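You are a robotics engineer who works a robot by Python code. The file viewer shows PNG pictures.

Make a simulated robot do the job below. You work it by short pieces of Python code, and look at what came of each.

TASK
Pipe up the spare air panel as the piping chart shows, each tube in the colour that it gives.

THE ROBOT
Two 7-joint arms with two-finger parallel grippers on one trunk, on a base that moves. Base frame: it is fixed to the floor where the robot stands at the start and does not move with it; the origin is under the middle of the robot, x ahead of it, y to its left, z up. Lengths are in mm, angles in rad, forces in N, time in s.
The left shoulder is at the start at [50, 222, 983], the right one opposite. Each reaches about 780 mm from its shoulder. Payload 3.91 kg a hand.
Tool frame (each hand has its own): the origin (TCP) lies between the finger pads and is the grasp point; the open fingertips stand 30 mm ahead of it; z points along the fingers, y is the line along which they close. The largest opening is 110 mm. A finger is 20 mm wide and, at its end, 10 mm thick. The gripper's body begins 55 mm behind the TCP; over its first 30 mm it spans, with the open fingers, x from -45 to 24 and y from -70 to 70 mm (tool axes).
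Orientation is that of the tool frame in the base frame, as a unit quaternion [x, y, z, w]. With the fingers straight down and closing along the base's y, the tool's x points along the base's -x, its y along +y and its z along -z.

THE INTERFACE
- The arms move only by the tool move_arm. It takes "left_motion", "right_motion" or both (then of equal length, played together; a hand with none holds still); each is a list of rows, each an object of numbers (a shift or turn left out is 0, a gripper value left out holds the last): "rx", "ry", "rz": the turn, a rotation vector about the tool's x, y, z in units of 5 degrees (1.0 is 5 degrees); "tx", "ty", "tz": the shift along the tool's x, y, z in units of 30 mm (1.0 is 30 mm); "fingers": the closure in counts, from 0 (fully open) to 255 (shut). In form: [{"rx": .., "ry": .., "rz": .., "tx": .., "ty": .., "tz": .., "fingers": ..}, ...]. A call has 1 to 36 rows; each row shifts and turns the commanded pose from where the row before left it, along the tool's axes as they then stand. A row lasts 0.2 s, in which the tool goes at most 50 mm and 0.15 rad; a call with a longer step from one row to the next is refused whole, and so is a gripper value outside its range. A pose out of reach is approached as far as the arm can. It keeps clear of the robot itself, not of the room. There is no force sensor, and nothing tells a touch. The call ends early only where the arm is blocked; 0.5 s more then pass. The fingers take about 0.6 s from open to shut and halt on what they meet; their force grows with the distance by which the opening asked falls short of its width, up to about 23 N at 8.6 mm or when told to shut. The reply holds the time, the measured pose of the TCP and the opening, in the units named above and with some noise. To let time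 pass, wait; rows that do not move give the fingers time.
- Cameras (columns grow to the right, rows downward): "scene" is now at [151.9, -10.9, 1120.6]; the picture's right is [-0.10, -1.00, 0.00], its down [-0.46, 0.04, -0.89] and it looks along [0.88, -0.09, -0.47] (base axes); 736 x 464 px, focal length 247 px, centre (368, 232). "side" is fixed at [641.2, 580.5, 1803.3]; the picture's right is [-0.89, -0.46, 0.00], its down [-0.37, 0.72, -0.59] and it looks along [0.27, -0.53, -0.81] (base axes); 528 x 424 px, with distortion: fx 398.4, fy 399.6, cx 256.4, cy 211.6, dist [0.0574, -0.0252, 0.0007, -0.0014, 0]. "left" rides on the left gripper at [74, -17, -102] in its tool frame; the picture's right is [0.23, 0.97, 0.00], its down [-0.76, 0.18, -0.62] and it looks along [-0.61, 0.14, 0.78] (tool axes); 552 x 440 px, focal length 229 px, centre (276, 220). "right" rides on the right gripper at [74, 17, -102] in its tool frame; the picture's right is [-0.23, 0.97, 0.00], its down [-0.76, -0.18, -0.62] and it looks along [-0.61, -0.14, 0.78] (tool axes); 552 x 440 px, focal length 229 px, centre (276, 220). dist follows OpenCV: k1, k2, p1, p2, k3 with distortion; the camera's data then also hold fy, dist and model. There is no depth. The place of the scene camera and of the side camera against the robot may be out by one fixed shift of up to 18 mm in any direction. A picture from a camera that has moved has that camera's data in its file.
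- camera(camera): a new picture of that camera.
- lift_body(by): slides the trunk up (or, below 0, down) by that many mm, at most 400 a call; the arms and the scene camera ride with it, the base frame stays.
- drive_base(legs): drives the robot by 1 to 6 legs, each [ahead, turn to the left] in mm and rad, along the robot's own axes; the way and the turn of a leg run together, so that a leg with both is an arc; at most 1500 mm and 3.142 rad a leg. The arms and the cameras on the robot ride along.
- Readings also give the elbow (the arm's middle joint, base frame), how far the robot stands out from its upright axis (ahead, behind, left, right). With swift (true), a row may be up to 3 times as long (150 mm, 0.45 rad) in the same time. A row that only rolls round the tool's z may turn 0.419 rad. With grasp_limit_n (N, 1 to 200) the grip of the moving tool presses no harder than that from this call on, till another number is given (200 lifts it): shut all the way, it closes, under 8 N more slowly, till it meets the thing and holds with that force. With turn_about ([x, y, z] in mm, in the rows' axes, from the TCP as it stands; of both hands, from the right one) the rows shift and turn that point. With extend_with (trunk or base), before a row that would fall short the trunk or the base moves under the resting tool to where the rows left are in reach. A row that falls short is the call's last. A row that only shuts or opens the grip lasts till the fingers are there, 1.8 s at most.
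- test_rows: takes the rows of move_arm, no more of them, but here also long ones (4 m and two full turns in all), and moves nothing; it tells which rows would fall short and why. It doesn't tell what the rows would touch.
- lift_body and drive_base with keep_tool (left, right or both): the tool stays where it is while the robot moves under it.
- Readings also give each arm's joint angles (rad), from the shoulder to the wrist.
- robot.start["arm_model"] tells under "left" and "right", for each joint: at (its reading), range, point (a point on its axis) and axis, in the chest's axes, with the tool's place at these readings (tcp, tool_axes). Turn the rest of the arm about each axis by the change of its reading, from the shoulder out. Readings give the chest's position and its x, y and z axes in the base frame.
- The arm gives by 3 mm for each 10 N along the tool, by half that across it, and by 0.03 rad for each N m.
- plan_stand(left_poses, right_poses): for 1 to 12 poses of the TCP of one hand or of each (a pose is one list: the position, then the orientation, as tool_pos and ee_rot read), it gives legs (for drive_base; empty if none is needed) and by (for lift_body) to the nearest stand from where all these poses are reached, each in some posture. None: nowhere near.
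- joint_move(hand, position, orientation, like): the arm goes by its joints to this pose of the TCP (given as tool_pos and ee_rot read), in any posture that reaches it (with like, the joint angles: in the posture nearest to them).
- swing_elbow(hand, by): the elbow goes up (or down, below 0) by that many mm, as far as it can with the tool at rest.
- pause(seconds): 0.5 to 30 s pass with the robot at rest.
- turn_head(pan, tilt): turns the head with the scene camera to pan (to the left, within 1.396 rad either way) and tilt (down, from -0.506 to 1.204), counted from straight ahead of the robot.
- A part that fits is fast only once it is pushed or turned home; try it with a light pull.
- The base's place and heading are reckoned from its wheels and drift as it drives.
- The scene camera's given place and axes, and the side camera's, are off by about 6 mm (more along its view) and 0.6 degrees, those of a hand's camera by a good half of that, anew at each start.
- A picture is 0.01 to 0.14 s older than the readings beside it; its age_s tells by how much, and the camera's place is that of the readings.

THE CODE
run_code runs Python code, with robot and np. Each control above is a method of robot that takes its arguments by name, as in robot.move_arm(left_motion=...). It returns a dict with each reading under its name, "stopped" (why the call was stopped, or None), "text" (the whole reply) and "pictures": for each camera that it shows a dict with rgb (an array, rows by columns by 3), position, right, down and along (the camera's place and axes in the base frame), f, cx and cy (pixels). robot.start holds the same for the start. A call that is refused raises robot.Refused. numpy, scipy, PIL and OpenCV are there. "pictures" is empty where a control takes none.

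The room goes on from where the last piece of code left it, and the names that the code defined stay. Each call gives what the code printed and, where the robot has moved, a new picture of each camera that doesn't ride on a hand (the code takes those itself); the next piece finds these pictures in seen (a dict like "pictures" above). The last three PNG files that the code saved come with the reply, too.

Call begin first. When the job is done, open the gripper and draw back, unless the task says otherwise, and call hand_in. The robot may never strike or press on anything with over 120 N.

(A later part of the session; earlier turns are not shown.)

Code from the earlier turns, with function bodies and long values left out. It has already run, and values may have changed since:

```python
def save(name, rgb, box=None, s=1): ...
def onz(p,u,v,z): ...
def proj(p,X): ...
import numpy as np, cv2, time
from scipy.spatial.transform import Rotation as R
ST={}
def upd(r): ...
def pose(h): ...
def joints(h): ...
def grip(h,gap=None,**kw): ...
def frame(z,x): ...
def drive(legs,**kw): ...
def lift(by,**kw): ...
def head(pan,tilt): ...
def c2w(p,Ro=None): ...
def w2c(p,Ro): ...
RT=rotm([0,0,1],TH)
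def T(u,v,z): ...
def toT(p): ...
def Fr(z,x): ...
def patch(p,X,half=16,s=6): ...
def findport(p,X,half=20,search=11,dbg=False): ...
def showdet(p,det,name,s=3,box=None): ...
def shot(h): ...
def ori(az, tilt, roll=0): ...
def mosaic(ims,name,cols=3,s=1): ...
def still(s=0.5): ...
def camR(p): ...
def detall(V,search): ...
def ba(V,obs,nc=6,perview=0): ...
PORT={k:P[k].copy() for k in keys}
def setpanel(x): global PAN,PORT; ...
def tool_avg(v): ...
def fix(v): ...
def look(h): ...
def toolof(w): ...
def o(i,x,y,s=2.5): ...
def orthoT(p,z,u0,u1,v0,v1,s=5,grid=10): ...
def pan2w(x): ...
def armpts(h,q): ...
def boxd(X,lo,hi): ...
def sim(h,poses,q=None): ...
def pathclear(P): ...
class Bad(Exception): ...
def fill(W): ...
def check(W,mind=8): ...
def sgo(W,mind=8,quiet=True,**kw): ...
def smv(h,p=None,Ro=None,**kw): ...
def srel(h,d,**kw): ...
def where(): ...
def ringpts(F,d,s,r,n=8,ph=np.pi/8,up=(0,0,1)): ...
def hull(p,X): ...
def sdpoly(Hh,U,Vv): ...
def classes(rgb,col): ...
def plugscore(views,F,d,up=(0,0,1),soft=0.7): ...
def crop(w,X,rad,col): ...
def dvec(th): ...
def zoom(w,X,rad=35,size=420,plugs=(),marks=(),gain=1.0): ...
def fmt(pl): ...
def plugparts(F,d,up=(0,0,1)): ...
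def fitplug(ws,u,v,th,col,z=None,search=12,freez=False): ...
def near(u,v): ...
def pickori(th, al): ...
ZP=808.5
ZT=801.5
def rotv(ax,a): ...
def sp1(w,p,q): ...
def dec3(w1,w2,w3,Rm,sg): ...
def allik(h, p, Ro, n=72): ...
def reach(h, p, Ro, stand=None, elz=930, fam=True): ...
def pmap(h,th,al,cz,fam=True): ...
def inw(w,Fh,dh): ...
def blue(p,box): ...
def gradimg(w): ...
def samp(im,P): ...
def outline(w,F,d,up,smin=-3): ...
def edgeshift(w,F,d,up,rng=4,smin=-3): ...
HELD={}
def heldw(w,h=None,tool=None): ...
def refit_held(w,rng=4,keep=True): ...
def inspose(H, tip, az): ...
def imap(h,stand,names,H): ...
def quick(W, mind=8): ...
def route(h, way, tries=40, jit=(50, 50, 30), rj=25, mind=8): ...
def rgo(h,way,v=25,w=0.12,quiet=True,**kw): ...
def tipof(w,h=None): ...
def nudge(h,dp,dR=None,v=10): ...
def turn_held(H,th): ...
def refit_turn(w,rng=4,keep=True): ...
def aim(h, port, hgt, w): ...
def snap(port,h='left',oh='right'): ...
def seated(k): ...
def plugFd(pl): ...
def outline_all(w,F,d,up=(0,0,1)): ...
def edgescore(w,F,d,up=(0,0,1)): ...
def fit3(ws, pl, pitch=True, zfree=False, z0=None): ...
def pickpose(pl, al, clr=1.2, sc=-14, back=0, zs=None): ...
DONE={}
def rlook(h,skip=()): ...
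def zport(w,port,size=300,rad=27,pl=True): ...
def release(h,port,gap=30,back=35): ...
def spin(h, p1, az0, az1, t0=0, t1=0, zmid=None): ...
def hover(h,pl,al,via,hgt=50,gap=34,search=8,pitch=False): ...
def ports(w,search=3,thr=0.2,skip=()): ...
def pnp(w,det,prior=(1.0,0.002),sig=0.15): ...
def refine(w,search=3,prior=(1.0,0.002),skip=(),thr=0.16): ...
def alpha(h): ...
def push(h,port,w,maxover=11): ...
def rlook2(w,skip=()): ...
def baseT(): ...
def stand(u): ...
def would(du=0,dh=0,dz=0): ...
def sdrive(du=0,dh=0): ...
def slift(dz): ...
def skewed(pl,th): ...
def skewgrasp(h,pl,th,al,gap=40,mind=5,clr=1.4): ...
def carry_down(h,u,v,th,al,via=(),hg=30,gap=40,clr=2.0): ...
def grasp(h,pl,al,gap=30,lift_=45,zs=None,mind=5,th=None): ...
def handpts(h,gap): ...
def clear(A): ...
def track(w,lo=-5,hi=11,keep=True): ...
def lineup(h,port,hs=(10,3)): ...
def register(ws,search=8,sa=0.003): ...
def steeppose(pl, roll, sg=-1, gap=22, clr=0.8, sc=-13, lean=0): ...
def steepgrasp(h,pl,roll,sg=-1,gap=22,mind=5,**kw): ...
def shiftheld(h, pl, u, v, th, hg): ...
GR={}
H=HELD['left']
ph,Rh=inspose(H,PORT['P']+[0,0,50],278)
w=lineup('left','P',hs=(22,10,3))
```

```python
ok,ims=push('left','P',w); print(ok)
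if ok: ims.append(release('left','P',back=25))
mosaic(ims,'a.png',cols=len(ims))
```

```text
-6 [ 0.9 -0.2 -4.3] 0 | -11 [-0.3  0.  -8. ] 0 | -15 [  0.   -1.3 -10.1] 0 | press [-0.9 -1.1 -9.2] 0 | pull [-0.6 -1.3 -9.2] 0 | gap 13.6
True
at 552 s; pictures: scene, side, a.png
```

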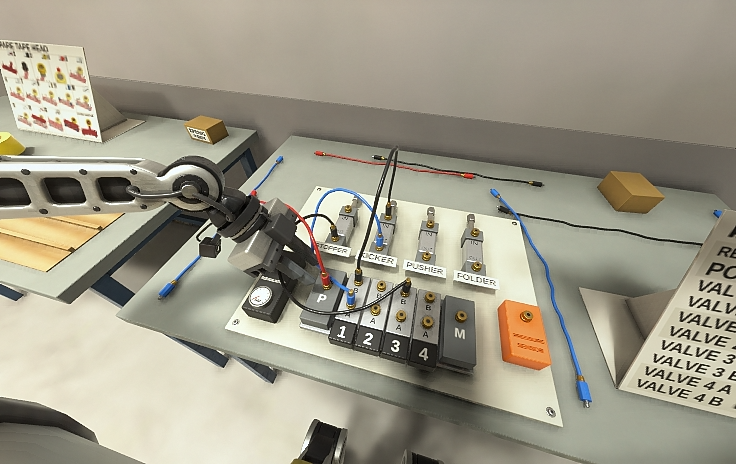

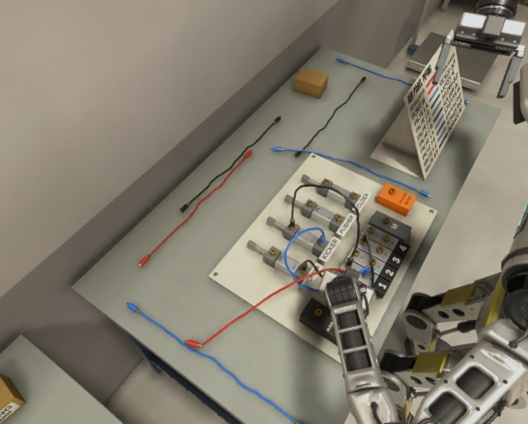

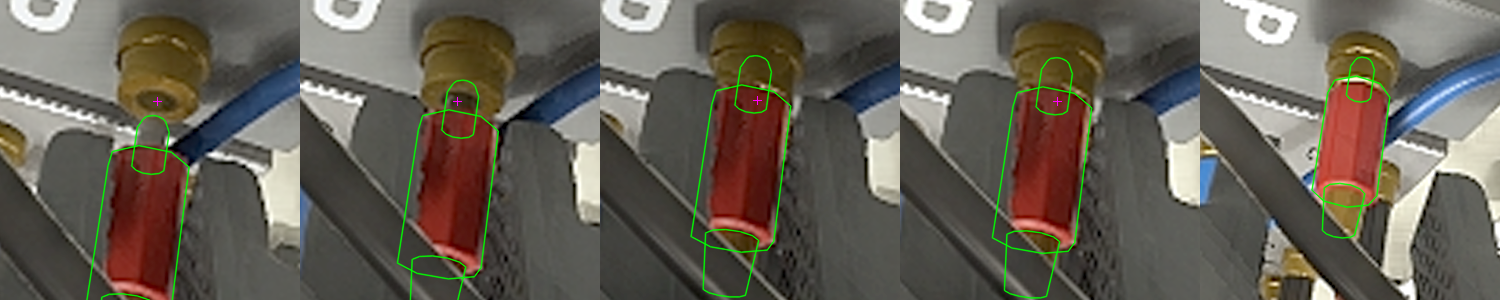

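```python
srel('left',[-15,10,45],v=10); srel('left',[-50,30,70],v=12)
rgo('left',[(T(680,400,1090),ori(260,0),1),(T(840,460,960),ori(240,-35),0)],jit=(20,20,10),rj=8); grip('left',60); still(); w=look('left')
save('a.png',orthoT(w,ZP,800,960,390,560,4,grid=20))
```

```text
at 561 s; pictures: scene, side, a.png
```

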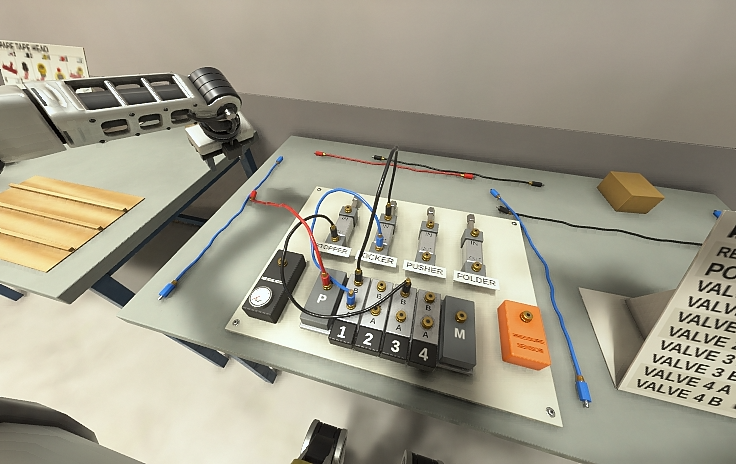

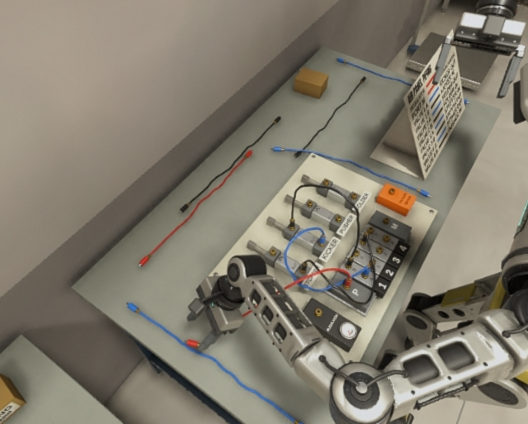

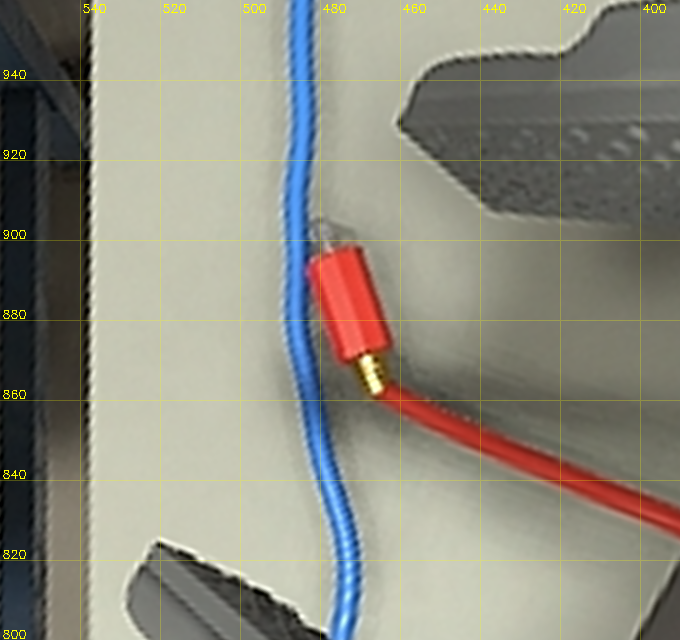

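```python
E=fit3([w],fitplug([w],884,472,18,'red',search=4),pitch=False); print(fmt(E))
p,Ro=steeppose(E,0,sg=1,clr=6,lean=15); print(reach('left',p,Ro)[0])
grip('left',30); rgo('left',[(p+[0,0,45],Ro,0)]); still()
E,im=steepgrasp('left',E,0,sg=1,gap=24,clr=5.2,lean=15,sc=-15); GR['left']=pose('left')
nudge('left',np.array([0,0,10.]),v=8)
sgo({'left':[shiftheld('left',E,925,415,20,10),shiftheld('left',E,925,415,20,0.8)]},v=10); print(ST['left_finger_gap']); grip('left',34); srel('left',[-10,0,50],v=15); still()
w=look('left'); mosaic([im,cv2.resize(orthoT(w,ZP,865,985,360,480,4,grid=20),(300,300),interpolation=cv2.INTER_AREA)],'a.png',cols=2,s=1.4)
```

```text
{'u': 884.0, 'v': 472.8, 'th': 18.7, 'pit': 0.0, 'z': 808.5, 'col': 'red', 'score': 6.3}
0.6933667499466518
gap 13.5 tcp z 838.3 want 838.3
0.1
at 574 s; pictures: scene, side, a.png
```

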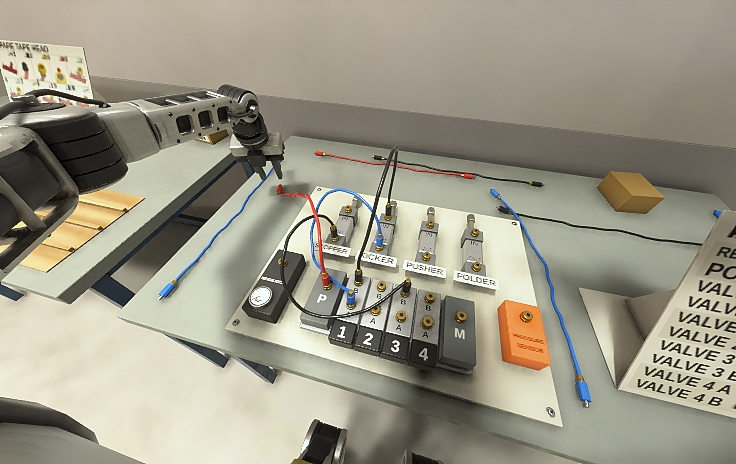

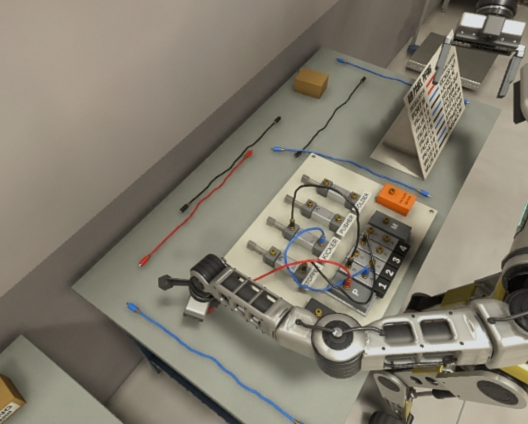

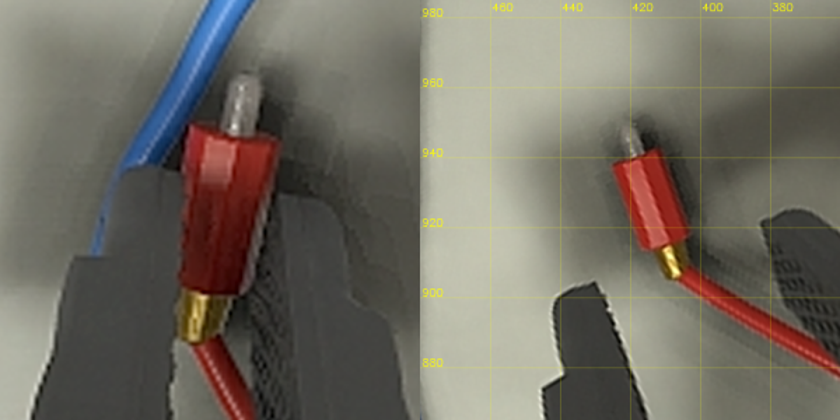

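```python
E=dict(u=928,v=414,th=16,z=ZP,col='red')
E,im=hover('left',E,34,[],search=4)
ims=[cv2.resize(im,(300,300))]+grasp('left',E,34,gap=28)
H=HELD['left']; ph,Rh=inspose(H,PORT['REG']+[0,0,40],262); print(reach('left',ph,Rh)[0])
mosaic(ims,'a.png',cols=4)
if len(ims)==4:
    rgo('left',[(T(860,450,950),ori(215,-25),1),(T(700,460,980),ori(250,15),1),(ph+RT@[-30,70,15],Rh,1),(ph,Rh,0)],jit=(15,15,10),rj=8,v=18); still(1.5)
    w=rlook('left'); print(track(w,keep=False),list(w['det']),w['pnp'][:3])
    save('b.png',w['rgb'],(0,0,552,280),1.5)
```

```text
{'u': 928.1, 'v': 413.8, 'th': 20.0, 'pit': 0.0, 'z': 808.5, 'col': 'red', 'score': 5.8}
Traceback (most recent call last):
  File "code94", line 4, in <module>
    ims=[cv2.resize(im,(300,300))]+grasp('left',E,34,gap=28)
                                   ~~~~~^^^^^^^^^^^^^^^^^^^^
  File "code72", line 6, in grasp
    smv(h,p+off+[0,0,8],Ro,v=15,mind=mind); still()
    ~~~^^^^^^^^^^^^^^^^^^^^^^^^^^^^^^^^^^^
Bad: left hand would fall short: row 1 (row 1: joint 5 at its end (1 is at the shoulder); short by 41.0 mm and 0.07 rad; another posture of the arm reaches the last pose; with extend_with the robot looks for a place from which the rows are in reach)
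at 578 s; pictures: scene, side
```

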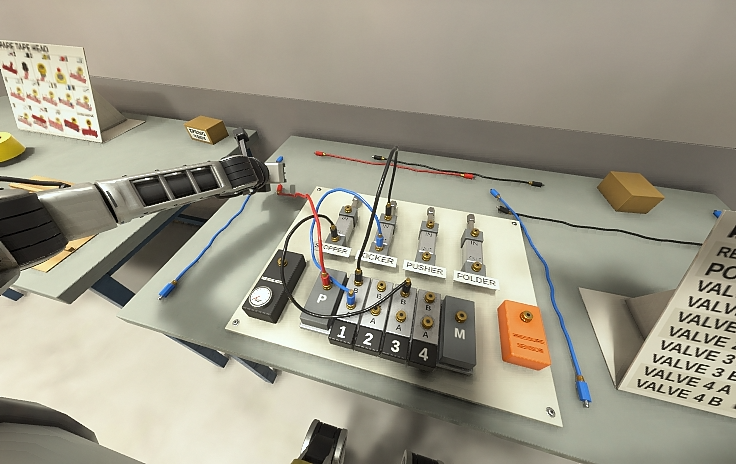

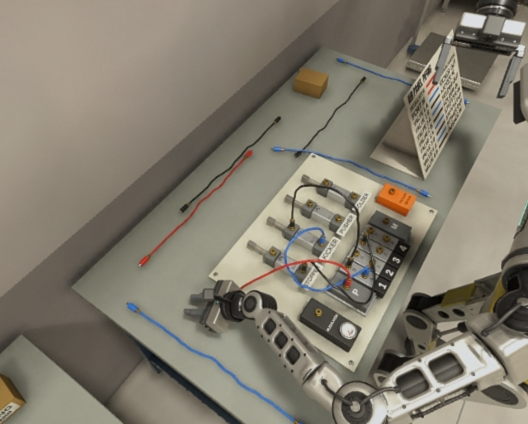

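```python
where()
print(would(dz=-100)); lift(-100,keep_tool='left'); where()
p,Ro=pickpose(E,34); smv('left',p+[0,0,45],Ro); still(); w=look('left'); E=fit3([w],fitplug([w],E['u'],E['v'],E['th'],'red',search=4),pitch=False); print(fmt(E))
ims=grasp('left',E,34,gap=28)
mosaic(ims,'a.png',cols=3)
```

```text
left [910.2 409.4 877. ] z [0.8, 0.23, -0.56] x [0.54, 0.15, 0.83] gap 28.2 q [0.89, 0.95, -1.21, 1.36, -2.86, 0.67, 1.24] elbow [ 498.2  451.3 1069.1]
right [ 604.7 -148.7 1314.2] z [-0.17, 0.75, -0.64] x [0.13, -0.63, -0.77] gap 109.9 q [2.57, 1.03, -1.93, 1.81, -0.25, 1.41, 2.24] elbow [ 440.7 -471.1 1320.8]
{'l_table': -30, 'l_panel': 2}
chest [291.4, -39.4, 1082.8] None
left [910.1 408.1 877.8] z [0.8, 0.22, -0.56] x [0.54, 0.15, 0.83] gap 28.2 q [1.07, 1.06, -1.19, 1.54, -2.63, 0.84, 1.07] elbow [ 489.2  471.4 1010.1]
right [ 605.4 -149.7 1215.8] z [-0.17, 0.75, -0.64] x [0.13, -0.63, -0.77] gap 109.9 q [2.57, 1.03, -1.93, 1.81, -0.26, 1.41, 2.24] elbow [ 439.5 -471.6 1221.7]
{'u': 928.2, 'v': 413.4, 'th': 19.4, 'pit': 0.0, 'z': 808.5, 'col': 'red', 'score': 5.5}
gap 13.8 tcp z 827.7 want 827.8 F [ 1.1  0.2 35.8] shift [-0.4  0.2] q 5.8
turn turn -0.5 dy 0.0 q 6.4 alpha 33.5
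at 589 s; pictures: scene, side, a.png
```

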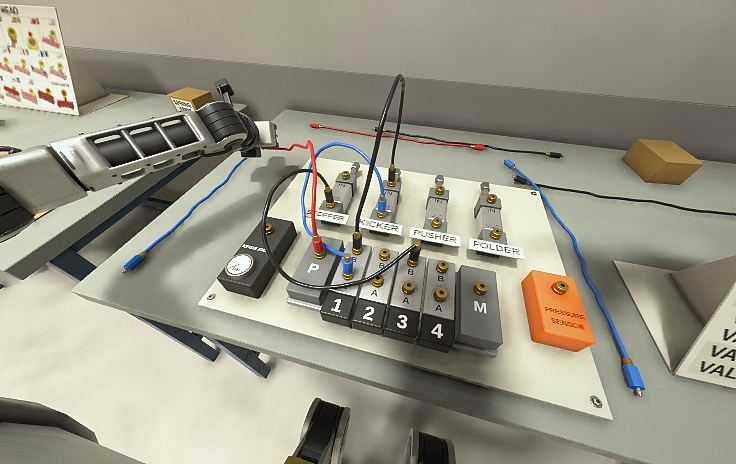

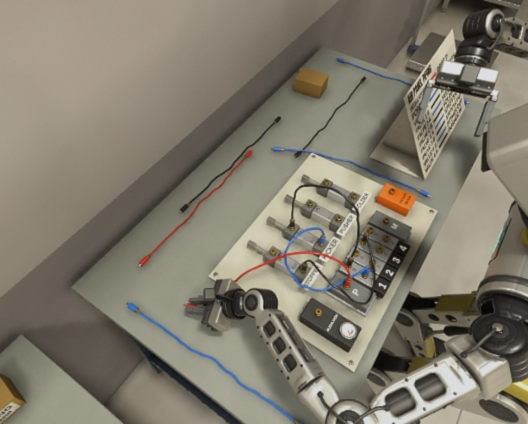

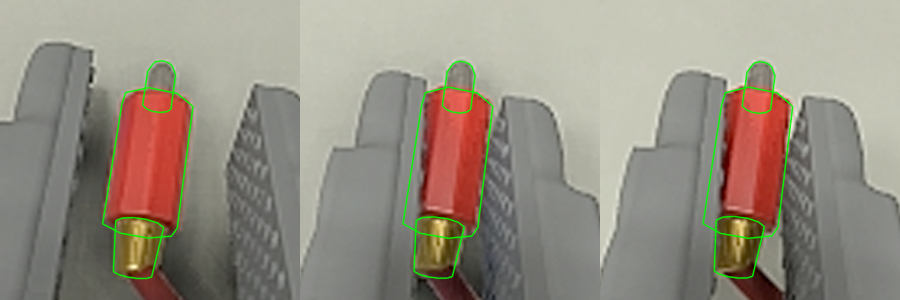

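```python
srel('left',[-40,0,30]); slift(100)
H=HELD['left']; ph,Rh=inspose(H,PORT['REG']+[0,0,40],250); print(reach('left',ph,Rh)[0])
rgo('left',[(T(760,470,1010),ori(225,-15),1),(T(600,460,1000),ori(245,15),1),(ph+RT@[-50,70,25],Rh,1),(ph,Rh,0)],jit=(15,15,10),rj=8,v=18); still(1.5)
w=rlook('left'); print(track(w,keep=False),list(w['det']),w['pnp'][:3])
save('a.png',w['rgb'],(0,0,552,280),1.5)
```

```text
chest [292.2, -37.4, 1181.1] None
0.7081633097168807
turn -1.2 dy 0.0 q 4.5 alpha 33.5 ['REG', 'STOP_IN'] [-0.9 -0.1 -0. ]
at 599 s; pictures: scene, side, a.png
```

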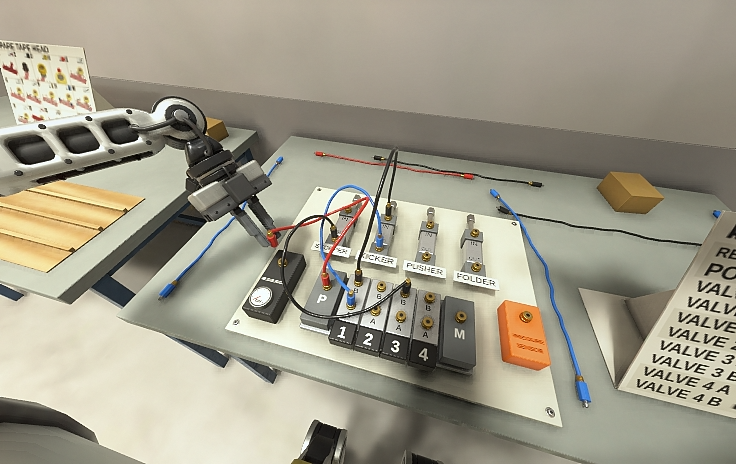

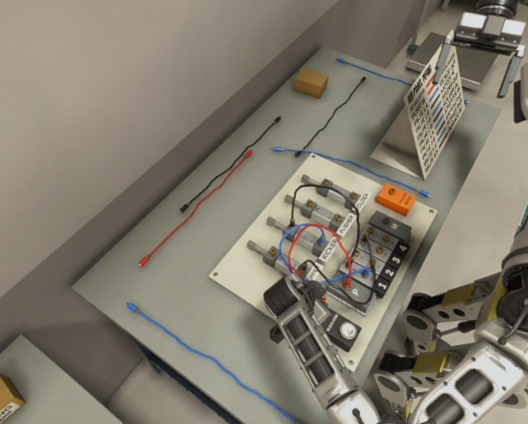

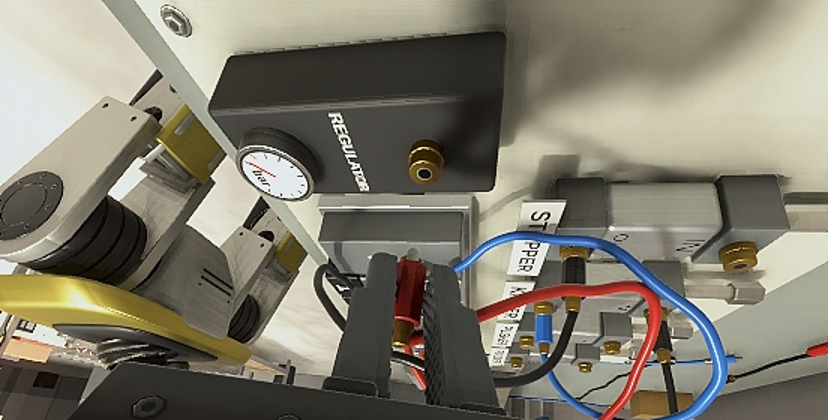

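```python
w=lineup('left','REG')
ok,ims=push('left','REG',w); print(ok)
if ok: ims.append(release('left','REG',back=35))
mosaic(ims,'a.png',cols=len(ims))
```

```text
hover [-1.3 -0.7  9.3] seen turn 2.5 dy -0.3 q 4.3 alpha 33.5 ports 1 True pnp [-0.5 -0.2  0.5]
hover [0.5 0.2 4.1] seen turn -3.5 dy 0.0 q 5.0 alpha 33.5 ports 2 True pnp [-0.4  0.8  0.9]
-6 [ 0.4 -0.4 -3.8] 0 | -11 [ 0.1  0.3 -7.5] 0 | -15 [ 0.1 -0.4 -9.5] 0 | press [ 0.1  0.6 -9.5] 0 | pull [-0.3 -0.1 -9.4] 0 | gap 13.8
True
at 613 s; pictures: scene, side, a.png
```

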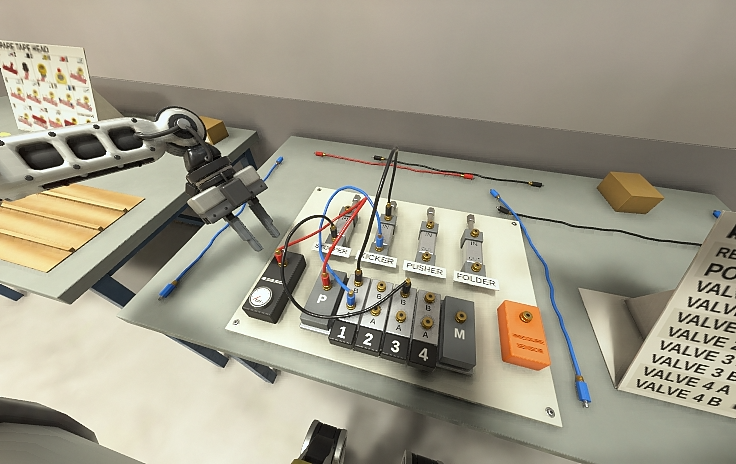

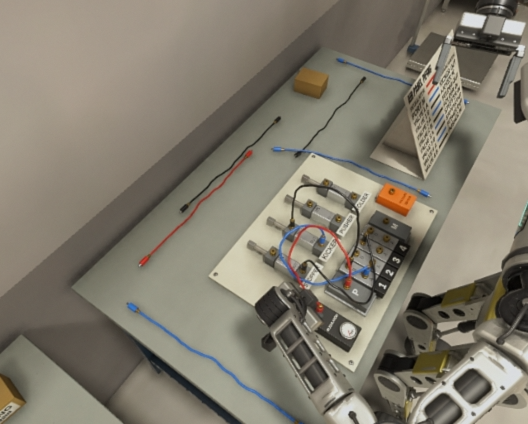

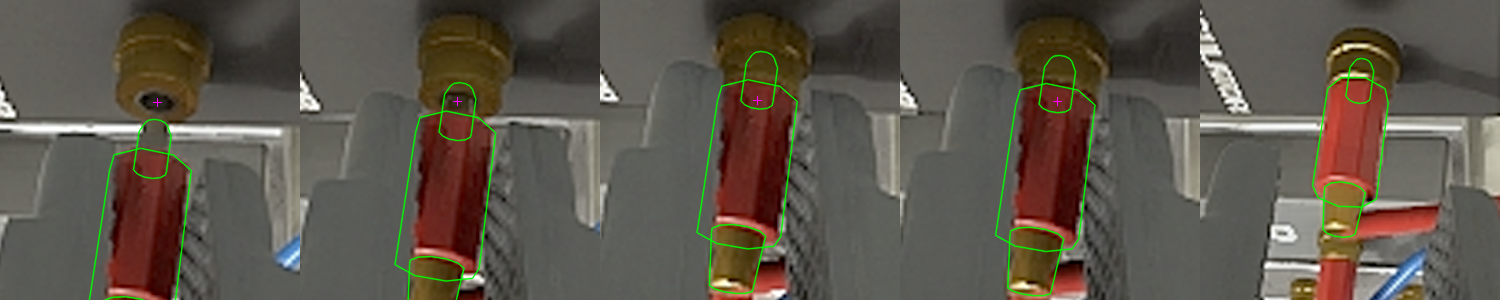

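```python
rgo('left',[(T(690,330,1060),ori(230,10),1),(T(700,250,1180),ori(180,-30),0)])
sdrive(-200,0)
best=None
for pc in [(150,-430,400),(180,-400,420),(130,-450,380),(200,-350,400)]:
    for z,x in [((0.2,0.3,1),(1,0,0)),((0.2,0.3,1),(-1,0,0)),((0.2,0.3,1),(0,1,0)),((0.2,0.3,1),(0,-1,0)),((0.1,0.8,0.6),(0,0.6,-0.8)),((0.1,0.8,0.6),(0,-0.6,0.8))]:
        Q,mg,El=allik('right',np.array(pc,float),frame(z,x))
        for q,m,e in zip(Q,mg,El):
            if m>0.15 and q[5]>0 and e[0]<150:
                c=np.abs(q-joints('right')).sum()
                if best is None or c<best[0]: best=(c,pc,z,x,q,e)
print(best)
```

```text
base [89.9, -10.2, -0.129] None stands [436.0, 293.0, 547.0, 536.0]
stand [91.406, 2.375, -0.001] {}
(np.float64(4.029595716626726), (150, -430, 400), (0.2, 0.3, 1), (0, 1, 0), array([ 2.7,  1.8, -1.4,  2. ,  0.9,  0.2,  2.3]), array([  22.7, -514.9,  -50.7]))
at 618 s; pictures: scene, side
```

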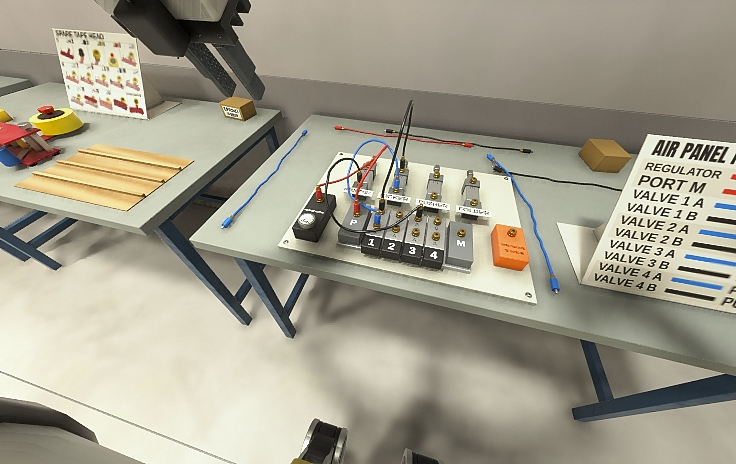

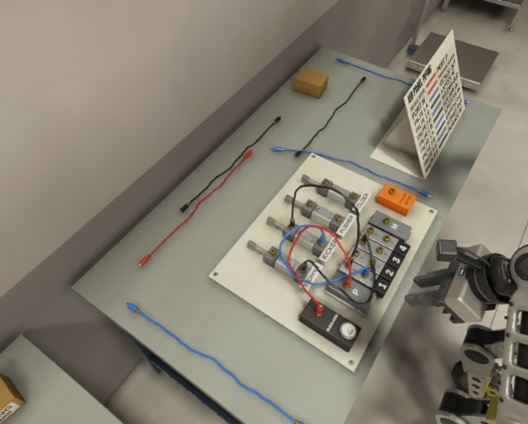

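```python
Sx=seen['scene']; print('legs',toT(onz(Sx,579,417,0)),toT(onz(Sx,288,335,0)))
_,pc,z,x,q,e=best; p,Ro=c2w(pc,frame(z,x))
r=upd(robot.joint_move(hand='right',position=p.tolist(),orientation=R.from_matrix(Ro).as_quat().tolist(),like=q.tolist())); print(r['stopped'])
QPARK=q.copy()
drive([[0,-np.pi/2],[400,0],[0,np.pi/2]]); print(np.round(baseT(),3).tolist()); where()
head(0.3,0.7)
```

```text
legs [ 536.6 -804.1    0. ] [546.3 519.6   0. ]
None
base [47.9, -412.6, -0.128] None stands [436.0, 293.0, 547.0, 539.0]
[100.711, -402.103, 0.0]
left [ 502.8 -152.1 1178.2] z [0.5, 0.0, -0.87] x [0.87, 0.0, 0.5] gap 30.3 q [1.62, 1.09, -0.98, 2.17, -1.66, 1.83, 1.01] elbow [ 300.4   68.9 1196.2]
right [ 246.1 -836.6 1578.5] z [0.19, 0.28, 0.94] x [-0.05, 0.96, -0.28] gap 109.9 q [2.38, -0.04, 1.2, 2.01, 0.66, -1.97, 0.56] elbow [ 344.8 -633.3 1398.5]
at 637 s; pictures: scene, side
```

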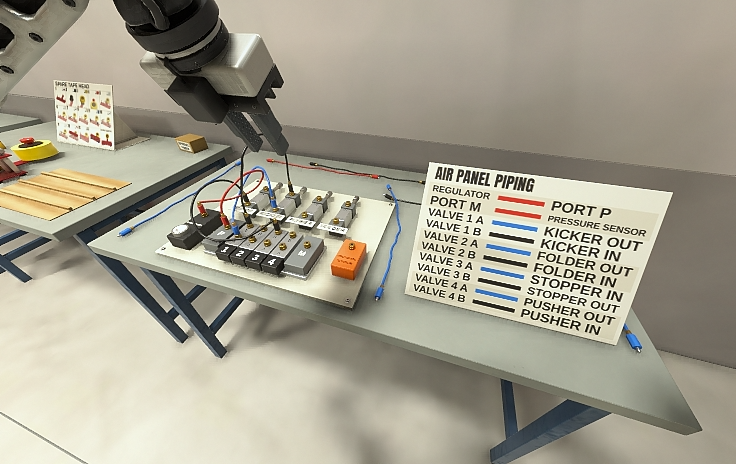

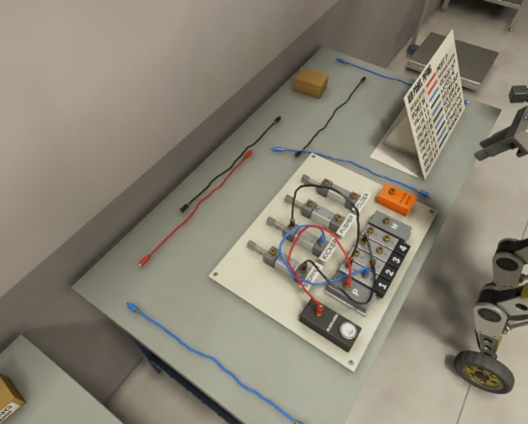

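```python
sdrive(200,0)
rgo('left',[(T(760,-90,1100),ori(180,-5),0)]); grip('left',110); still(); w=look('left')
register([w],search=20,sa=0.03); register([w],sa=0.01); w2=rlook('left'); print(list(w2['det']),w2['pnp'][:3],np.round(baseT(),3).tolist())
det={k:proj(w,PORT[k]) for k in PORT if k not in DONE}; showdet(w,det,'a.png',2,(0,0,552,290))
```

```text
base [247.8, -438.9, -0.128] None stands [436.0, 293.0, 547.0, 539.0]
stand [302.333, -402.872, 0.0] {}
panel [607.5  21.8 865.3] ang -0.1379 n [8] res 0.05
panel [607.5  21.9 865.3] ang -0.1379 n [8] res 0.03
['SENS', '3A', '4B', 'PUSH_IN', 'FOLD_OUT', 'FOLD_IN'] [0.  0.2 0.1] [305.889, -402.553, 0.003]
at 642 s; pictures: scene, side, a.png
```

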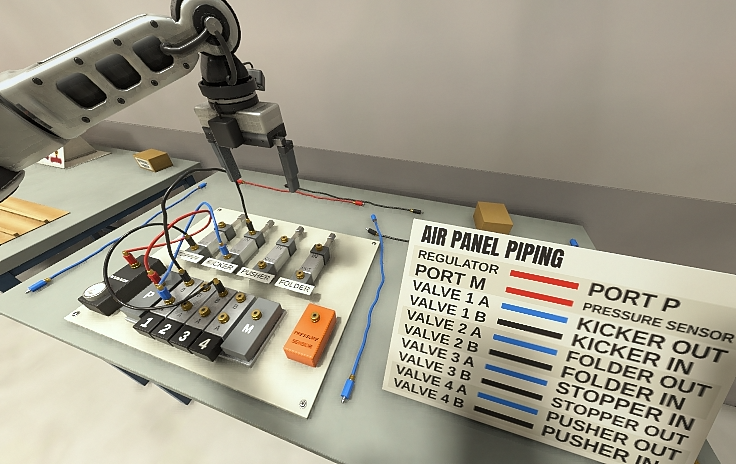

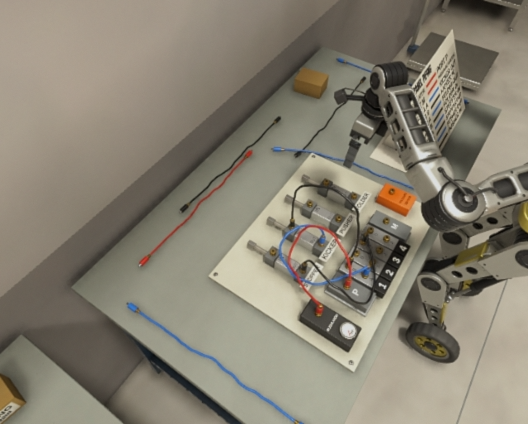

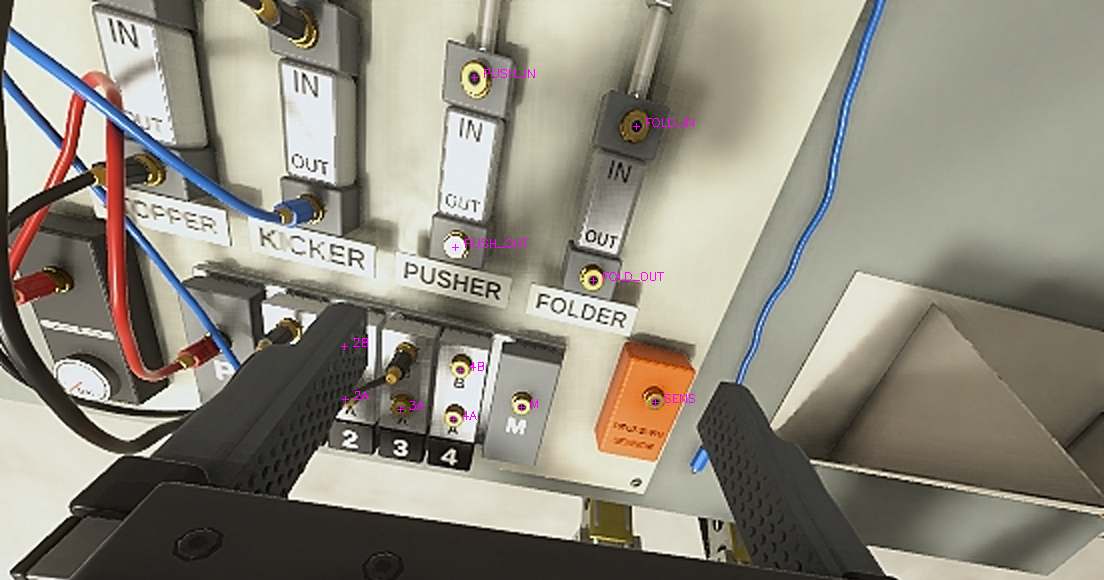

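```python
stand(380); still(); register([look('left')])
rgo('left',[(T(1000,-200,1130),ori(175,-40),0)]); slift(-140); still(); w=look('left')
save('a.png',orthoT(w,ZP,950,1230,-450,50,2.4,grid=50)); where()
```

```text
base [323.9, -450.8, -0.134] None stands [547.0, 293.0, 537.0, 539.0]
stand [381.313, -401.895, -0.0]
panel [607.6  22.8 865.3] ang -0.1372 n [9] res 0.05
chest [325.2, -450.2, 1043.4] None
left [1000.2 -198.   990.5] z [0.64, -0.06, -0.77] x [0.76, -0.06, 0.64] gap 109.7 q [1.53, 0.69, -1.19, 1.48, -2.07, 1.36, 0.66] elbow [ 672.    -8.  1041.3]
right [ 527.  -836.6 1439.9] z [0.19, 0.29, 0.94] x [-0.05, 0.96, -0.28] gap 109.9 q [2.38, -0.04, 1.21, 2.02, 0.67, -1.99, 0.56] elbow [ 629.  -639.  1266.1]
at 649 s; pictures: scene, side, a.png
```

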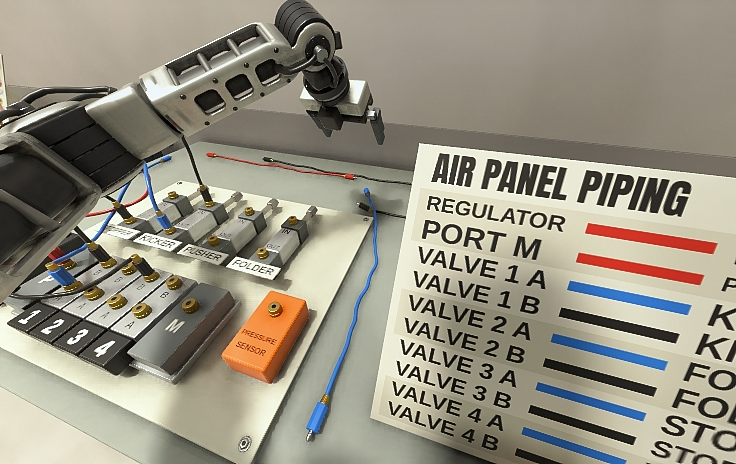

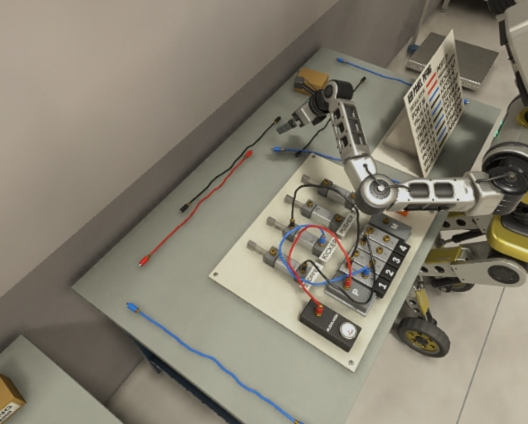

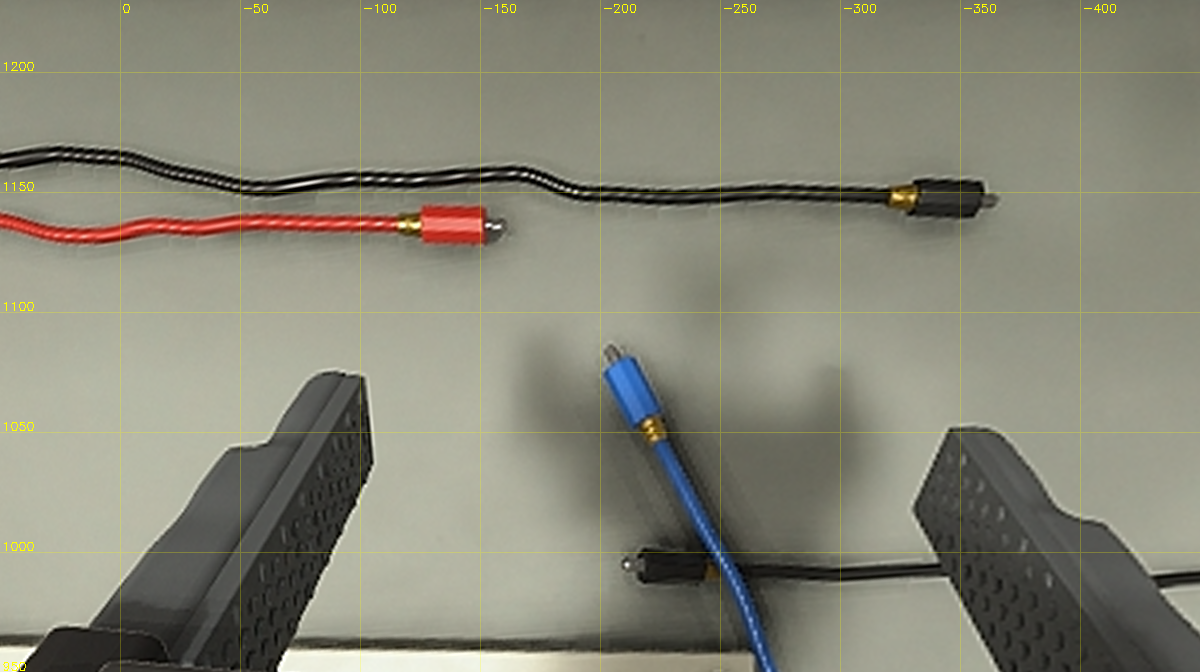

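```python
def tubepinch(h,u,v,th,al,gap=38,clr=0.5):
    Ro=pickori(th,al); p=T(u,v,ZT+clr)+1.0*dvec(th)-Ro@np.array([-10,0,30.])
    grip(h,gap); rgo(h,[(p+[0,0,40],Ro,0)]); still(); w=look(h); off=pose(h)[0]-toolof(w)[0]
    smv(h,p+off+[0,0,8],Ro,v=12,mind=4); still(); w=look(h); nudge(h,p-toolof(w)[0],v=3); still(); w1=look(h)
    g=grip(h)[0]; still(); w2=look(h); print('gap',g,'tcp z %.1f want %.1f'%(toolof(w2)[0][2],p[2]))
    return g,[zoom(x,T(u,v,ZT+3),size=300,rad=45,gain=1.4) for x in (w1,w2)]
g,ims=tubepinch('left',1149,-296,-30,33)
if g>2:
    nudge('left',np.array([0,0,4.]),v=4); srel('left',[-95,30,0],v=10,mind=4); print(ST['left_finger_gap']); nudge('left',np.array([0,0,-2.]),v=4)
grip('left',38); srel('left',[0,0,55],v=12,mind=4); still(); w=look('left')
mosaic(ims,'a.png',cols=2); save('b.png',orthoT(w,ZP,1000,1170,-380,-160,2.5,grid=20))
```

```text
gap 4.9 tcp z 827.3 want 826.7
Traceback (most recent call last):
  File "code102", line 10, in <module>
    nudge('left',np.array([0,0,4.]),v=4); srel('left',[-95,30,0],v=10,mind=4); print(ST['left_finger_gap']); nudge('left',np.array([0,0,-2.]),v=4)
                                          ~~~~^^^^^^^^^^^^^^^^^^^^^^^^^^^^^^^
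Bad: too close {'l_plugs': -15}
at 657 s; pictures: scene, side
```

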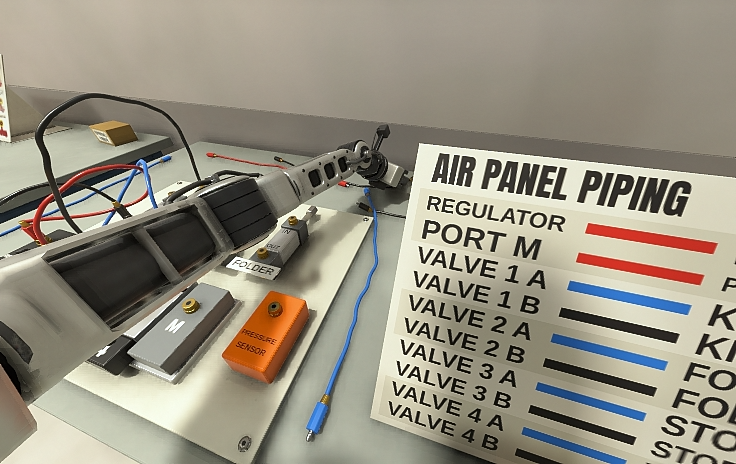

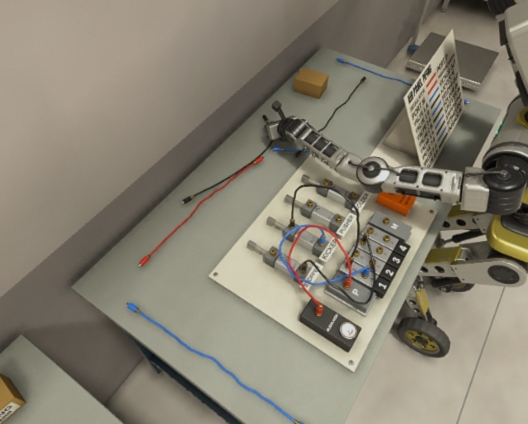

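```python
where(); w=look('left')
srel('left',[-30,0,12],v=8,mind=4)
r=upd(robot.swing_elbow(hand='left',by=80)); where(); print(r['stopped'])
w2=look('left')
mosaic([cv2.resize(x['rgb'][:280,136:416],(400,400),interpolation=cv2.INTER_CUBIC) for x in (w,w2)],'a.png',cols=2)
```

```text
left [1132.2 -286.9  830. ] z [0.73, -0.42, -0.54] x [0.47, -0.27, 0.84] gap 4.9 q [1.25, 0.2, -1.07, 0.54, -1.7, 0.57, -0.48] elbow [ 711.3 -140.3  960.4]
right [ 527.6 -837.2 1439.9] z [0.19, 0.29, 0.94] x [-0.05, 0.96, -0.28] gap 109.9 q [2.38, -0.04, 1.21, 2.02, 0.67, -1.99, 0.56] elbow [ 629.9 -635.2 1264. ]
left [1101.  -284.5  844.4] z [0.73, -0.42, -0.54] x [0.47, -0.27, 0.84] gap 4.8 q [1.53, 0.39, -1.9, 0.92, -1.32, 0.28, -0.08] elbow [ 711.6  -88.5 1027.2]
right [ 527.7 -837.4 1439.7] z [0.19, 0.28, 0.94] x [-0.05, 0.96, -0.28] gap 109.9 q [2.38, -0.04, 1.21, 2.02, 0.67, -2.0, 0.56] elbow [ 627.2 -636.4 1267.5]
None
at 660 s; pictures: scene, side, a.png
```

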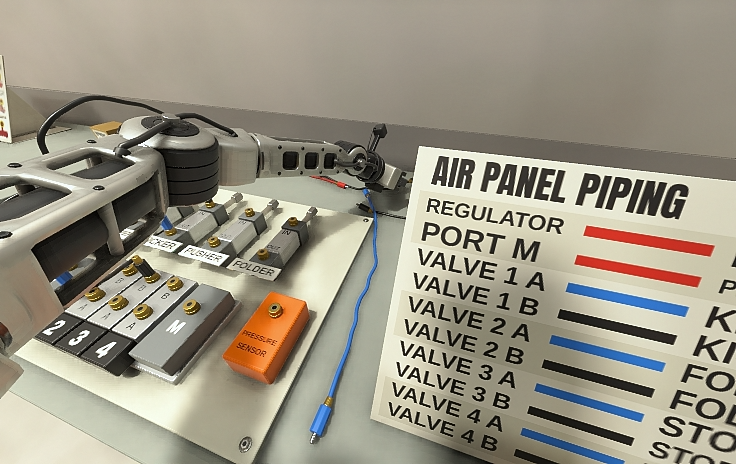

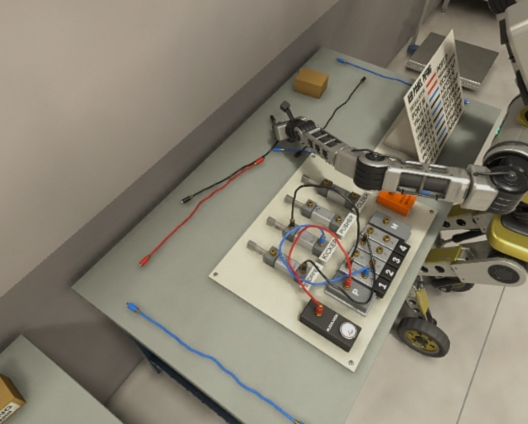

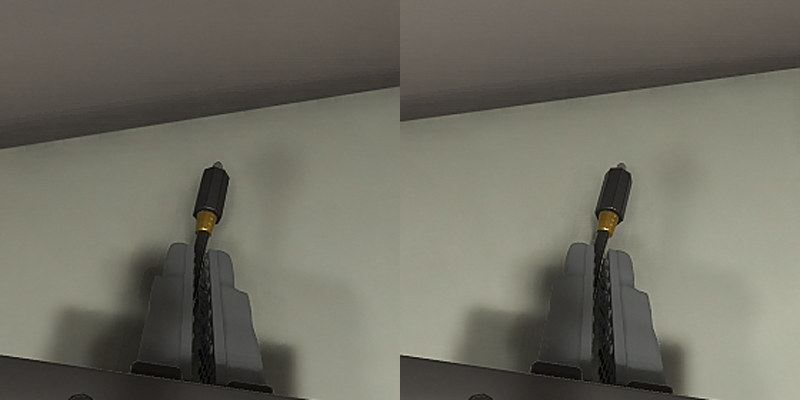

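```python
Ro=pickori(-45,35); p=T(1035,-345,ZT+3)-Ro@np.array([-10,0,30.])
rgo('left',[(p+[0,0,22],Ro,0)],v=10); lift(40,keep_tool='left'); smv('left',p,Ro,v=6,mind=4); grip('left',34); still()
nudge('left',np.array([0,0,55.]),v=12); srel('left',[15,-25,0]); still(); w=look('left')
save('a.png',orthoT(w,ZP,980,1140,-460,-280,3,grid=20)); where()
```

```text
chest [324.7, -450.9, 1081.9] None
left [1034.8 -355.3  885.9] z [0.57, -0.58, -0.58] x [0.41, -0.41, 0.81] gap 33.7 q [1.57, 0.44, -1.89, 1.19, -1.3, 0.33, -0.17] elbow [ 705.5  -78.2 1075.3]
right [ 528.2 -837.  1478.7] z [0.19, 0.29, 0.94] x [-0.05, 0.96, -0.28] gap 109.9 q [2.38, -0.04, 1.21, 2.02, 0.67, -1.99, 0.56] elbow [ 628.8 -636.5 1305.8]
at 669 s; pictures: scene, side, a.png
```

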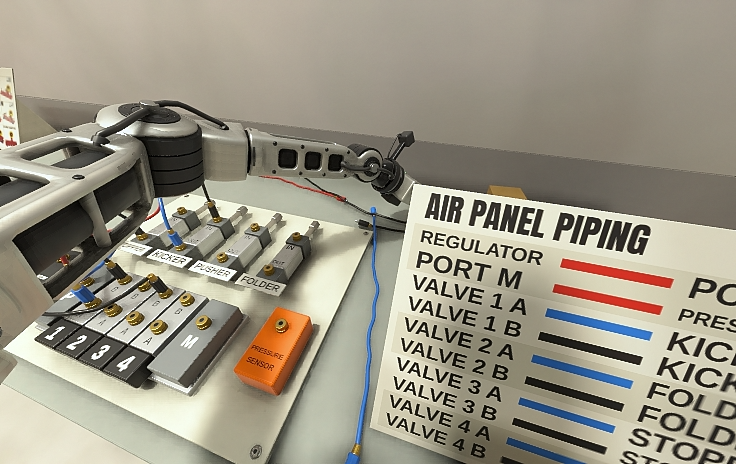

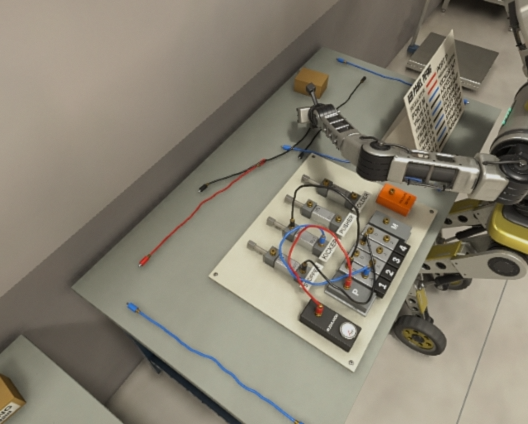

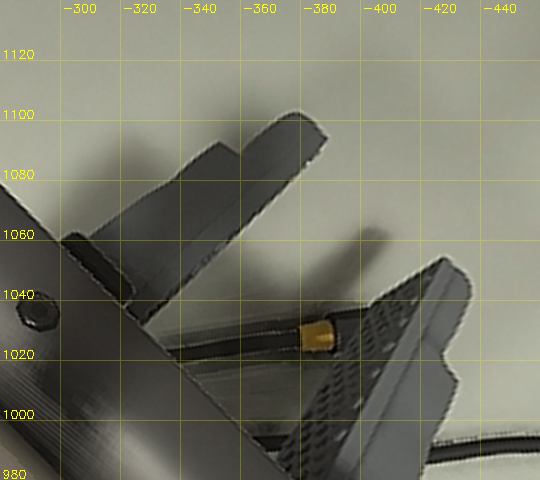

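```python
E=dict(u=1030,v=-405,th=-82,z=ZP,col='black')
p,Ro=pickpose(skewed(E,-74),35); print(np.linalg.norm(w2c(p,Ro)[0]-190*w2c(p,Ro)[1][:,2]-[50,222,0]))
rgo('left',[(p+[0,0,45],Ro,0)]); still(); w=look('left')
E=fit3([w],fitplug([w],1030,-405,-82,'black',search=8),pitch=False); print(fmt(E))
im=zoom(w,plugFd(E)[0]-13*plugFd(E)[1],plugs=[plugFd(E)],size=300,gain=1.5,rad=45); mosaic([im],'a.png',cols=1)
if E['score']>4.3 and abs(E['th']+82)<8:
    ims=grasp('left',E,35,th=E['th']+7); mosaic([im]+ims,'a.png',cols=4)
```

```text
575.3748561518897
{'u': 1031.2, 'v': -402.2, 'th': -82.2, 'pit': 0.0, 'z': 808.5, 'col': 'black', 'score': 5.9}
gap 14.1 tcp z 829.6 want 828.1 F [ 0.8 -0.4 38.1] shift [ 1.8 -0.4] q 5.6
turn turn -0.5 dy 0.3 q 6.6 alpha 34.4
at 678 s; pictures: scene, side, a.png
```

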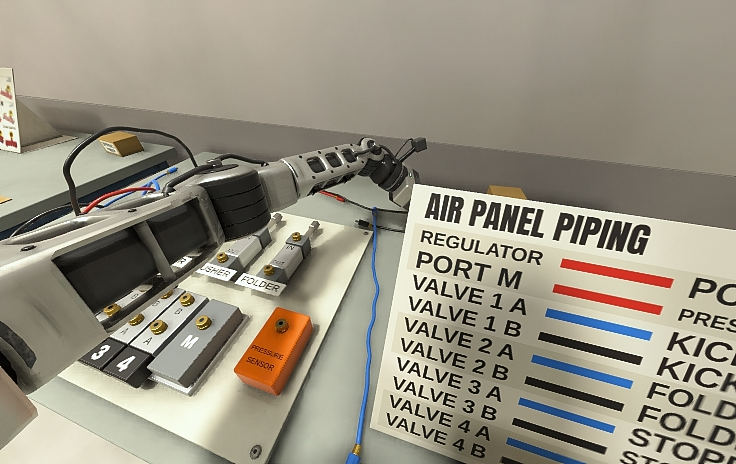

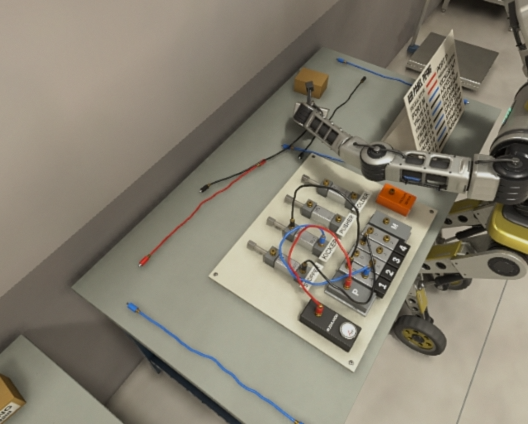

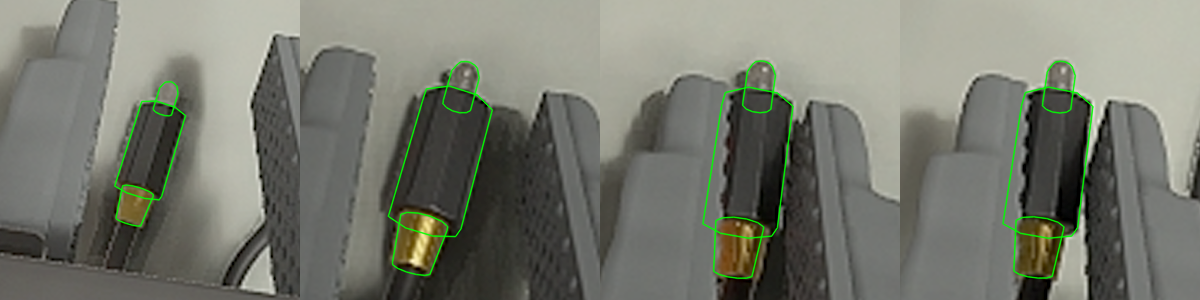

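```python
srel('left',[-50,60,60]); slift(105)
H=HELD['left']; ph,Rh=inspose(H,PORT['2B']+[0,0,55],92); print(reach('left',ph,Rh)[0],reach('left',*inspose(H,PORT['2B'],92))[0])
rgo('left',[(T(900,-190,1110),ori(100,-20),1),(T(760,-90,1070),ori(95,15),1),(ph+RT@[15,-25,35],Rh,1),(ph,Rh,0)],jit=(20,20,10),rj=8,v=18); still(1.5)
head(0.9,0.8)
w=rlook('left'); print(track(w),list(w['det']),w['pnp'][:3])
save('a.png',w['rgb'],(0,0,552,280),2)
```

```text
chest [325.1, -450.9, 1187.0] None
0.15224170504888646 0.22695348099750268
turn 2.5 dy 0.3 q 5.0 alpha 37.4 ['2B', 'STOP_IN'] [ 0.2  1.1 -0.1]
at 691 s; pictures: scene, side, a.png
```

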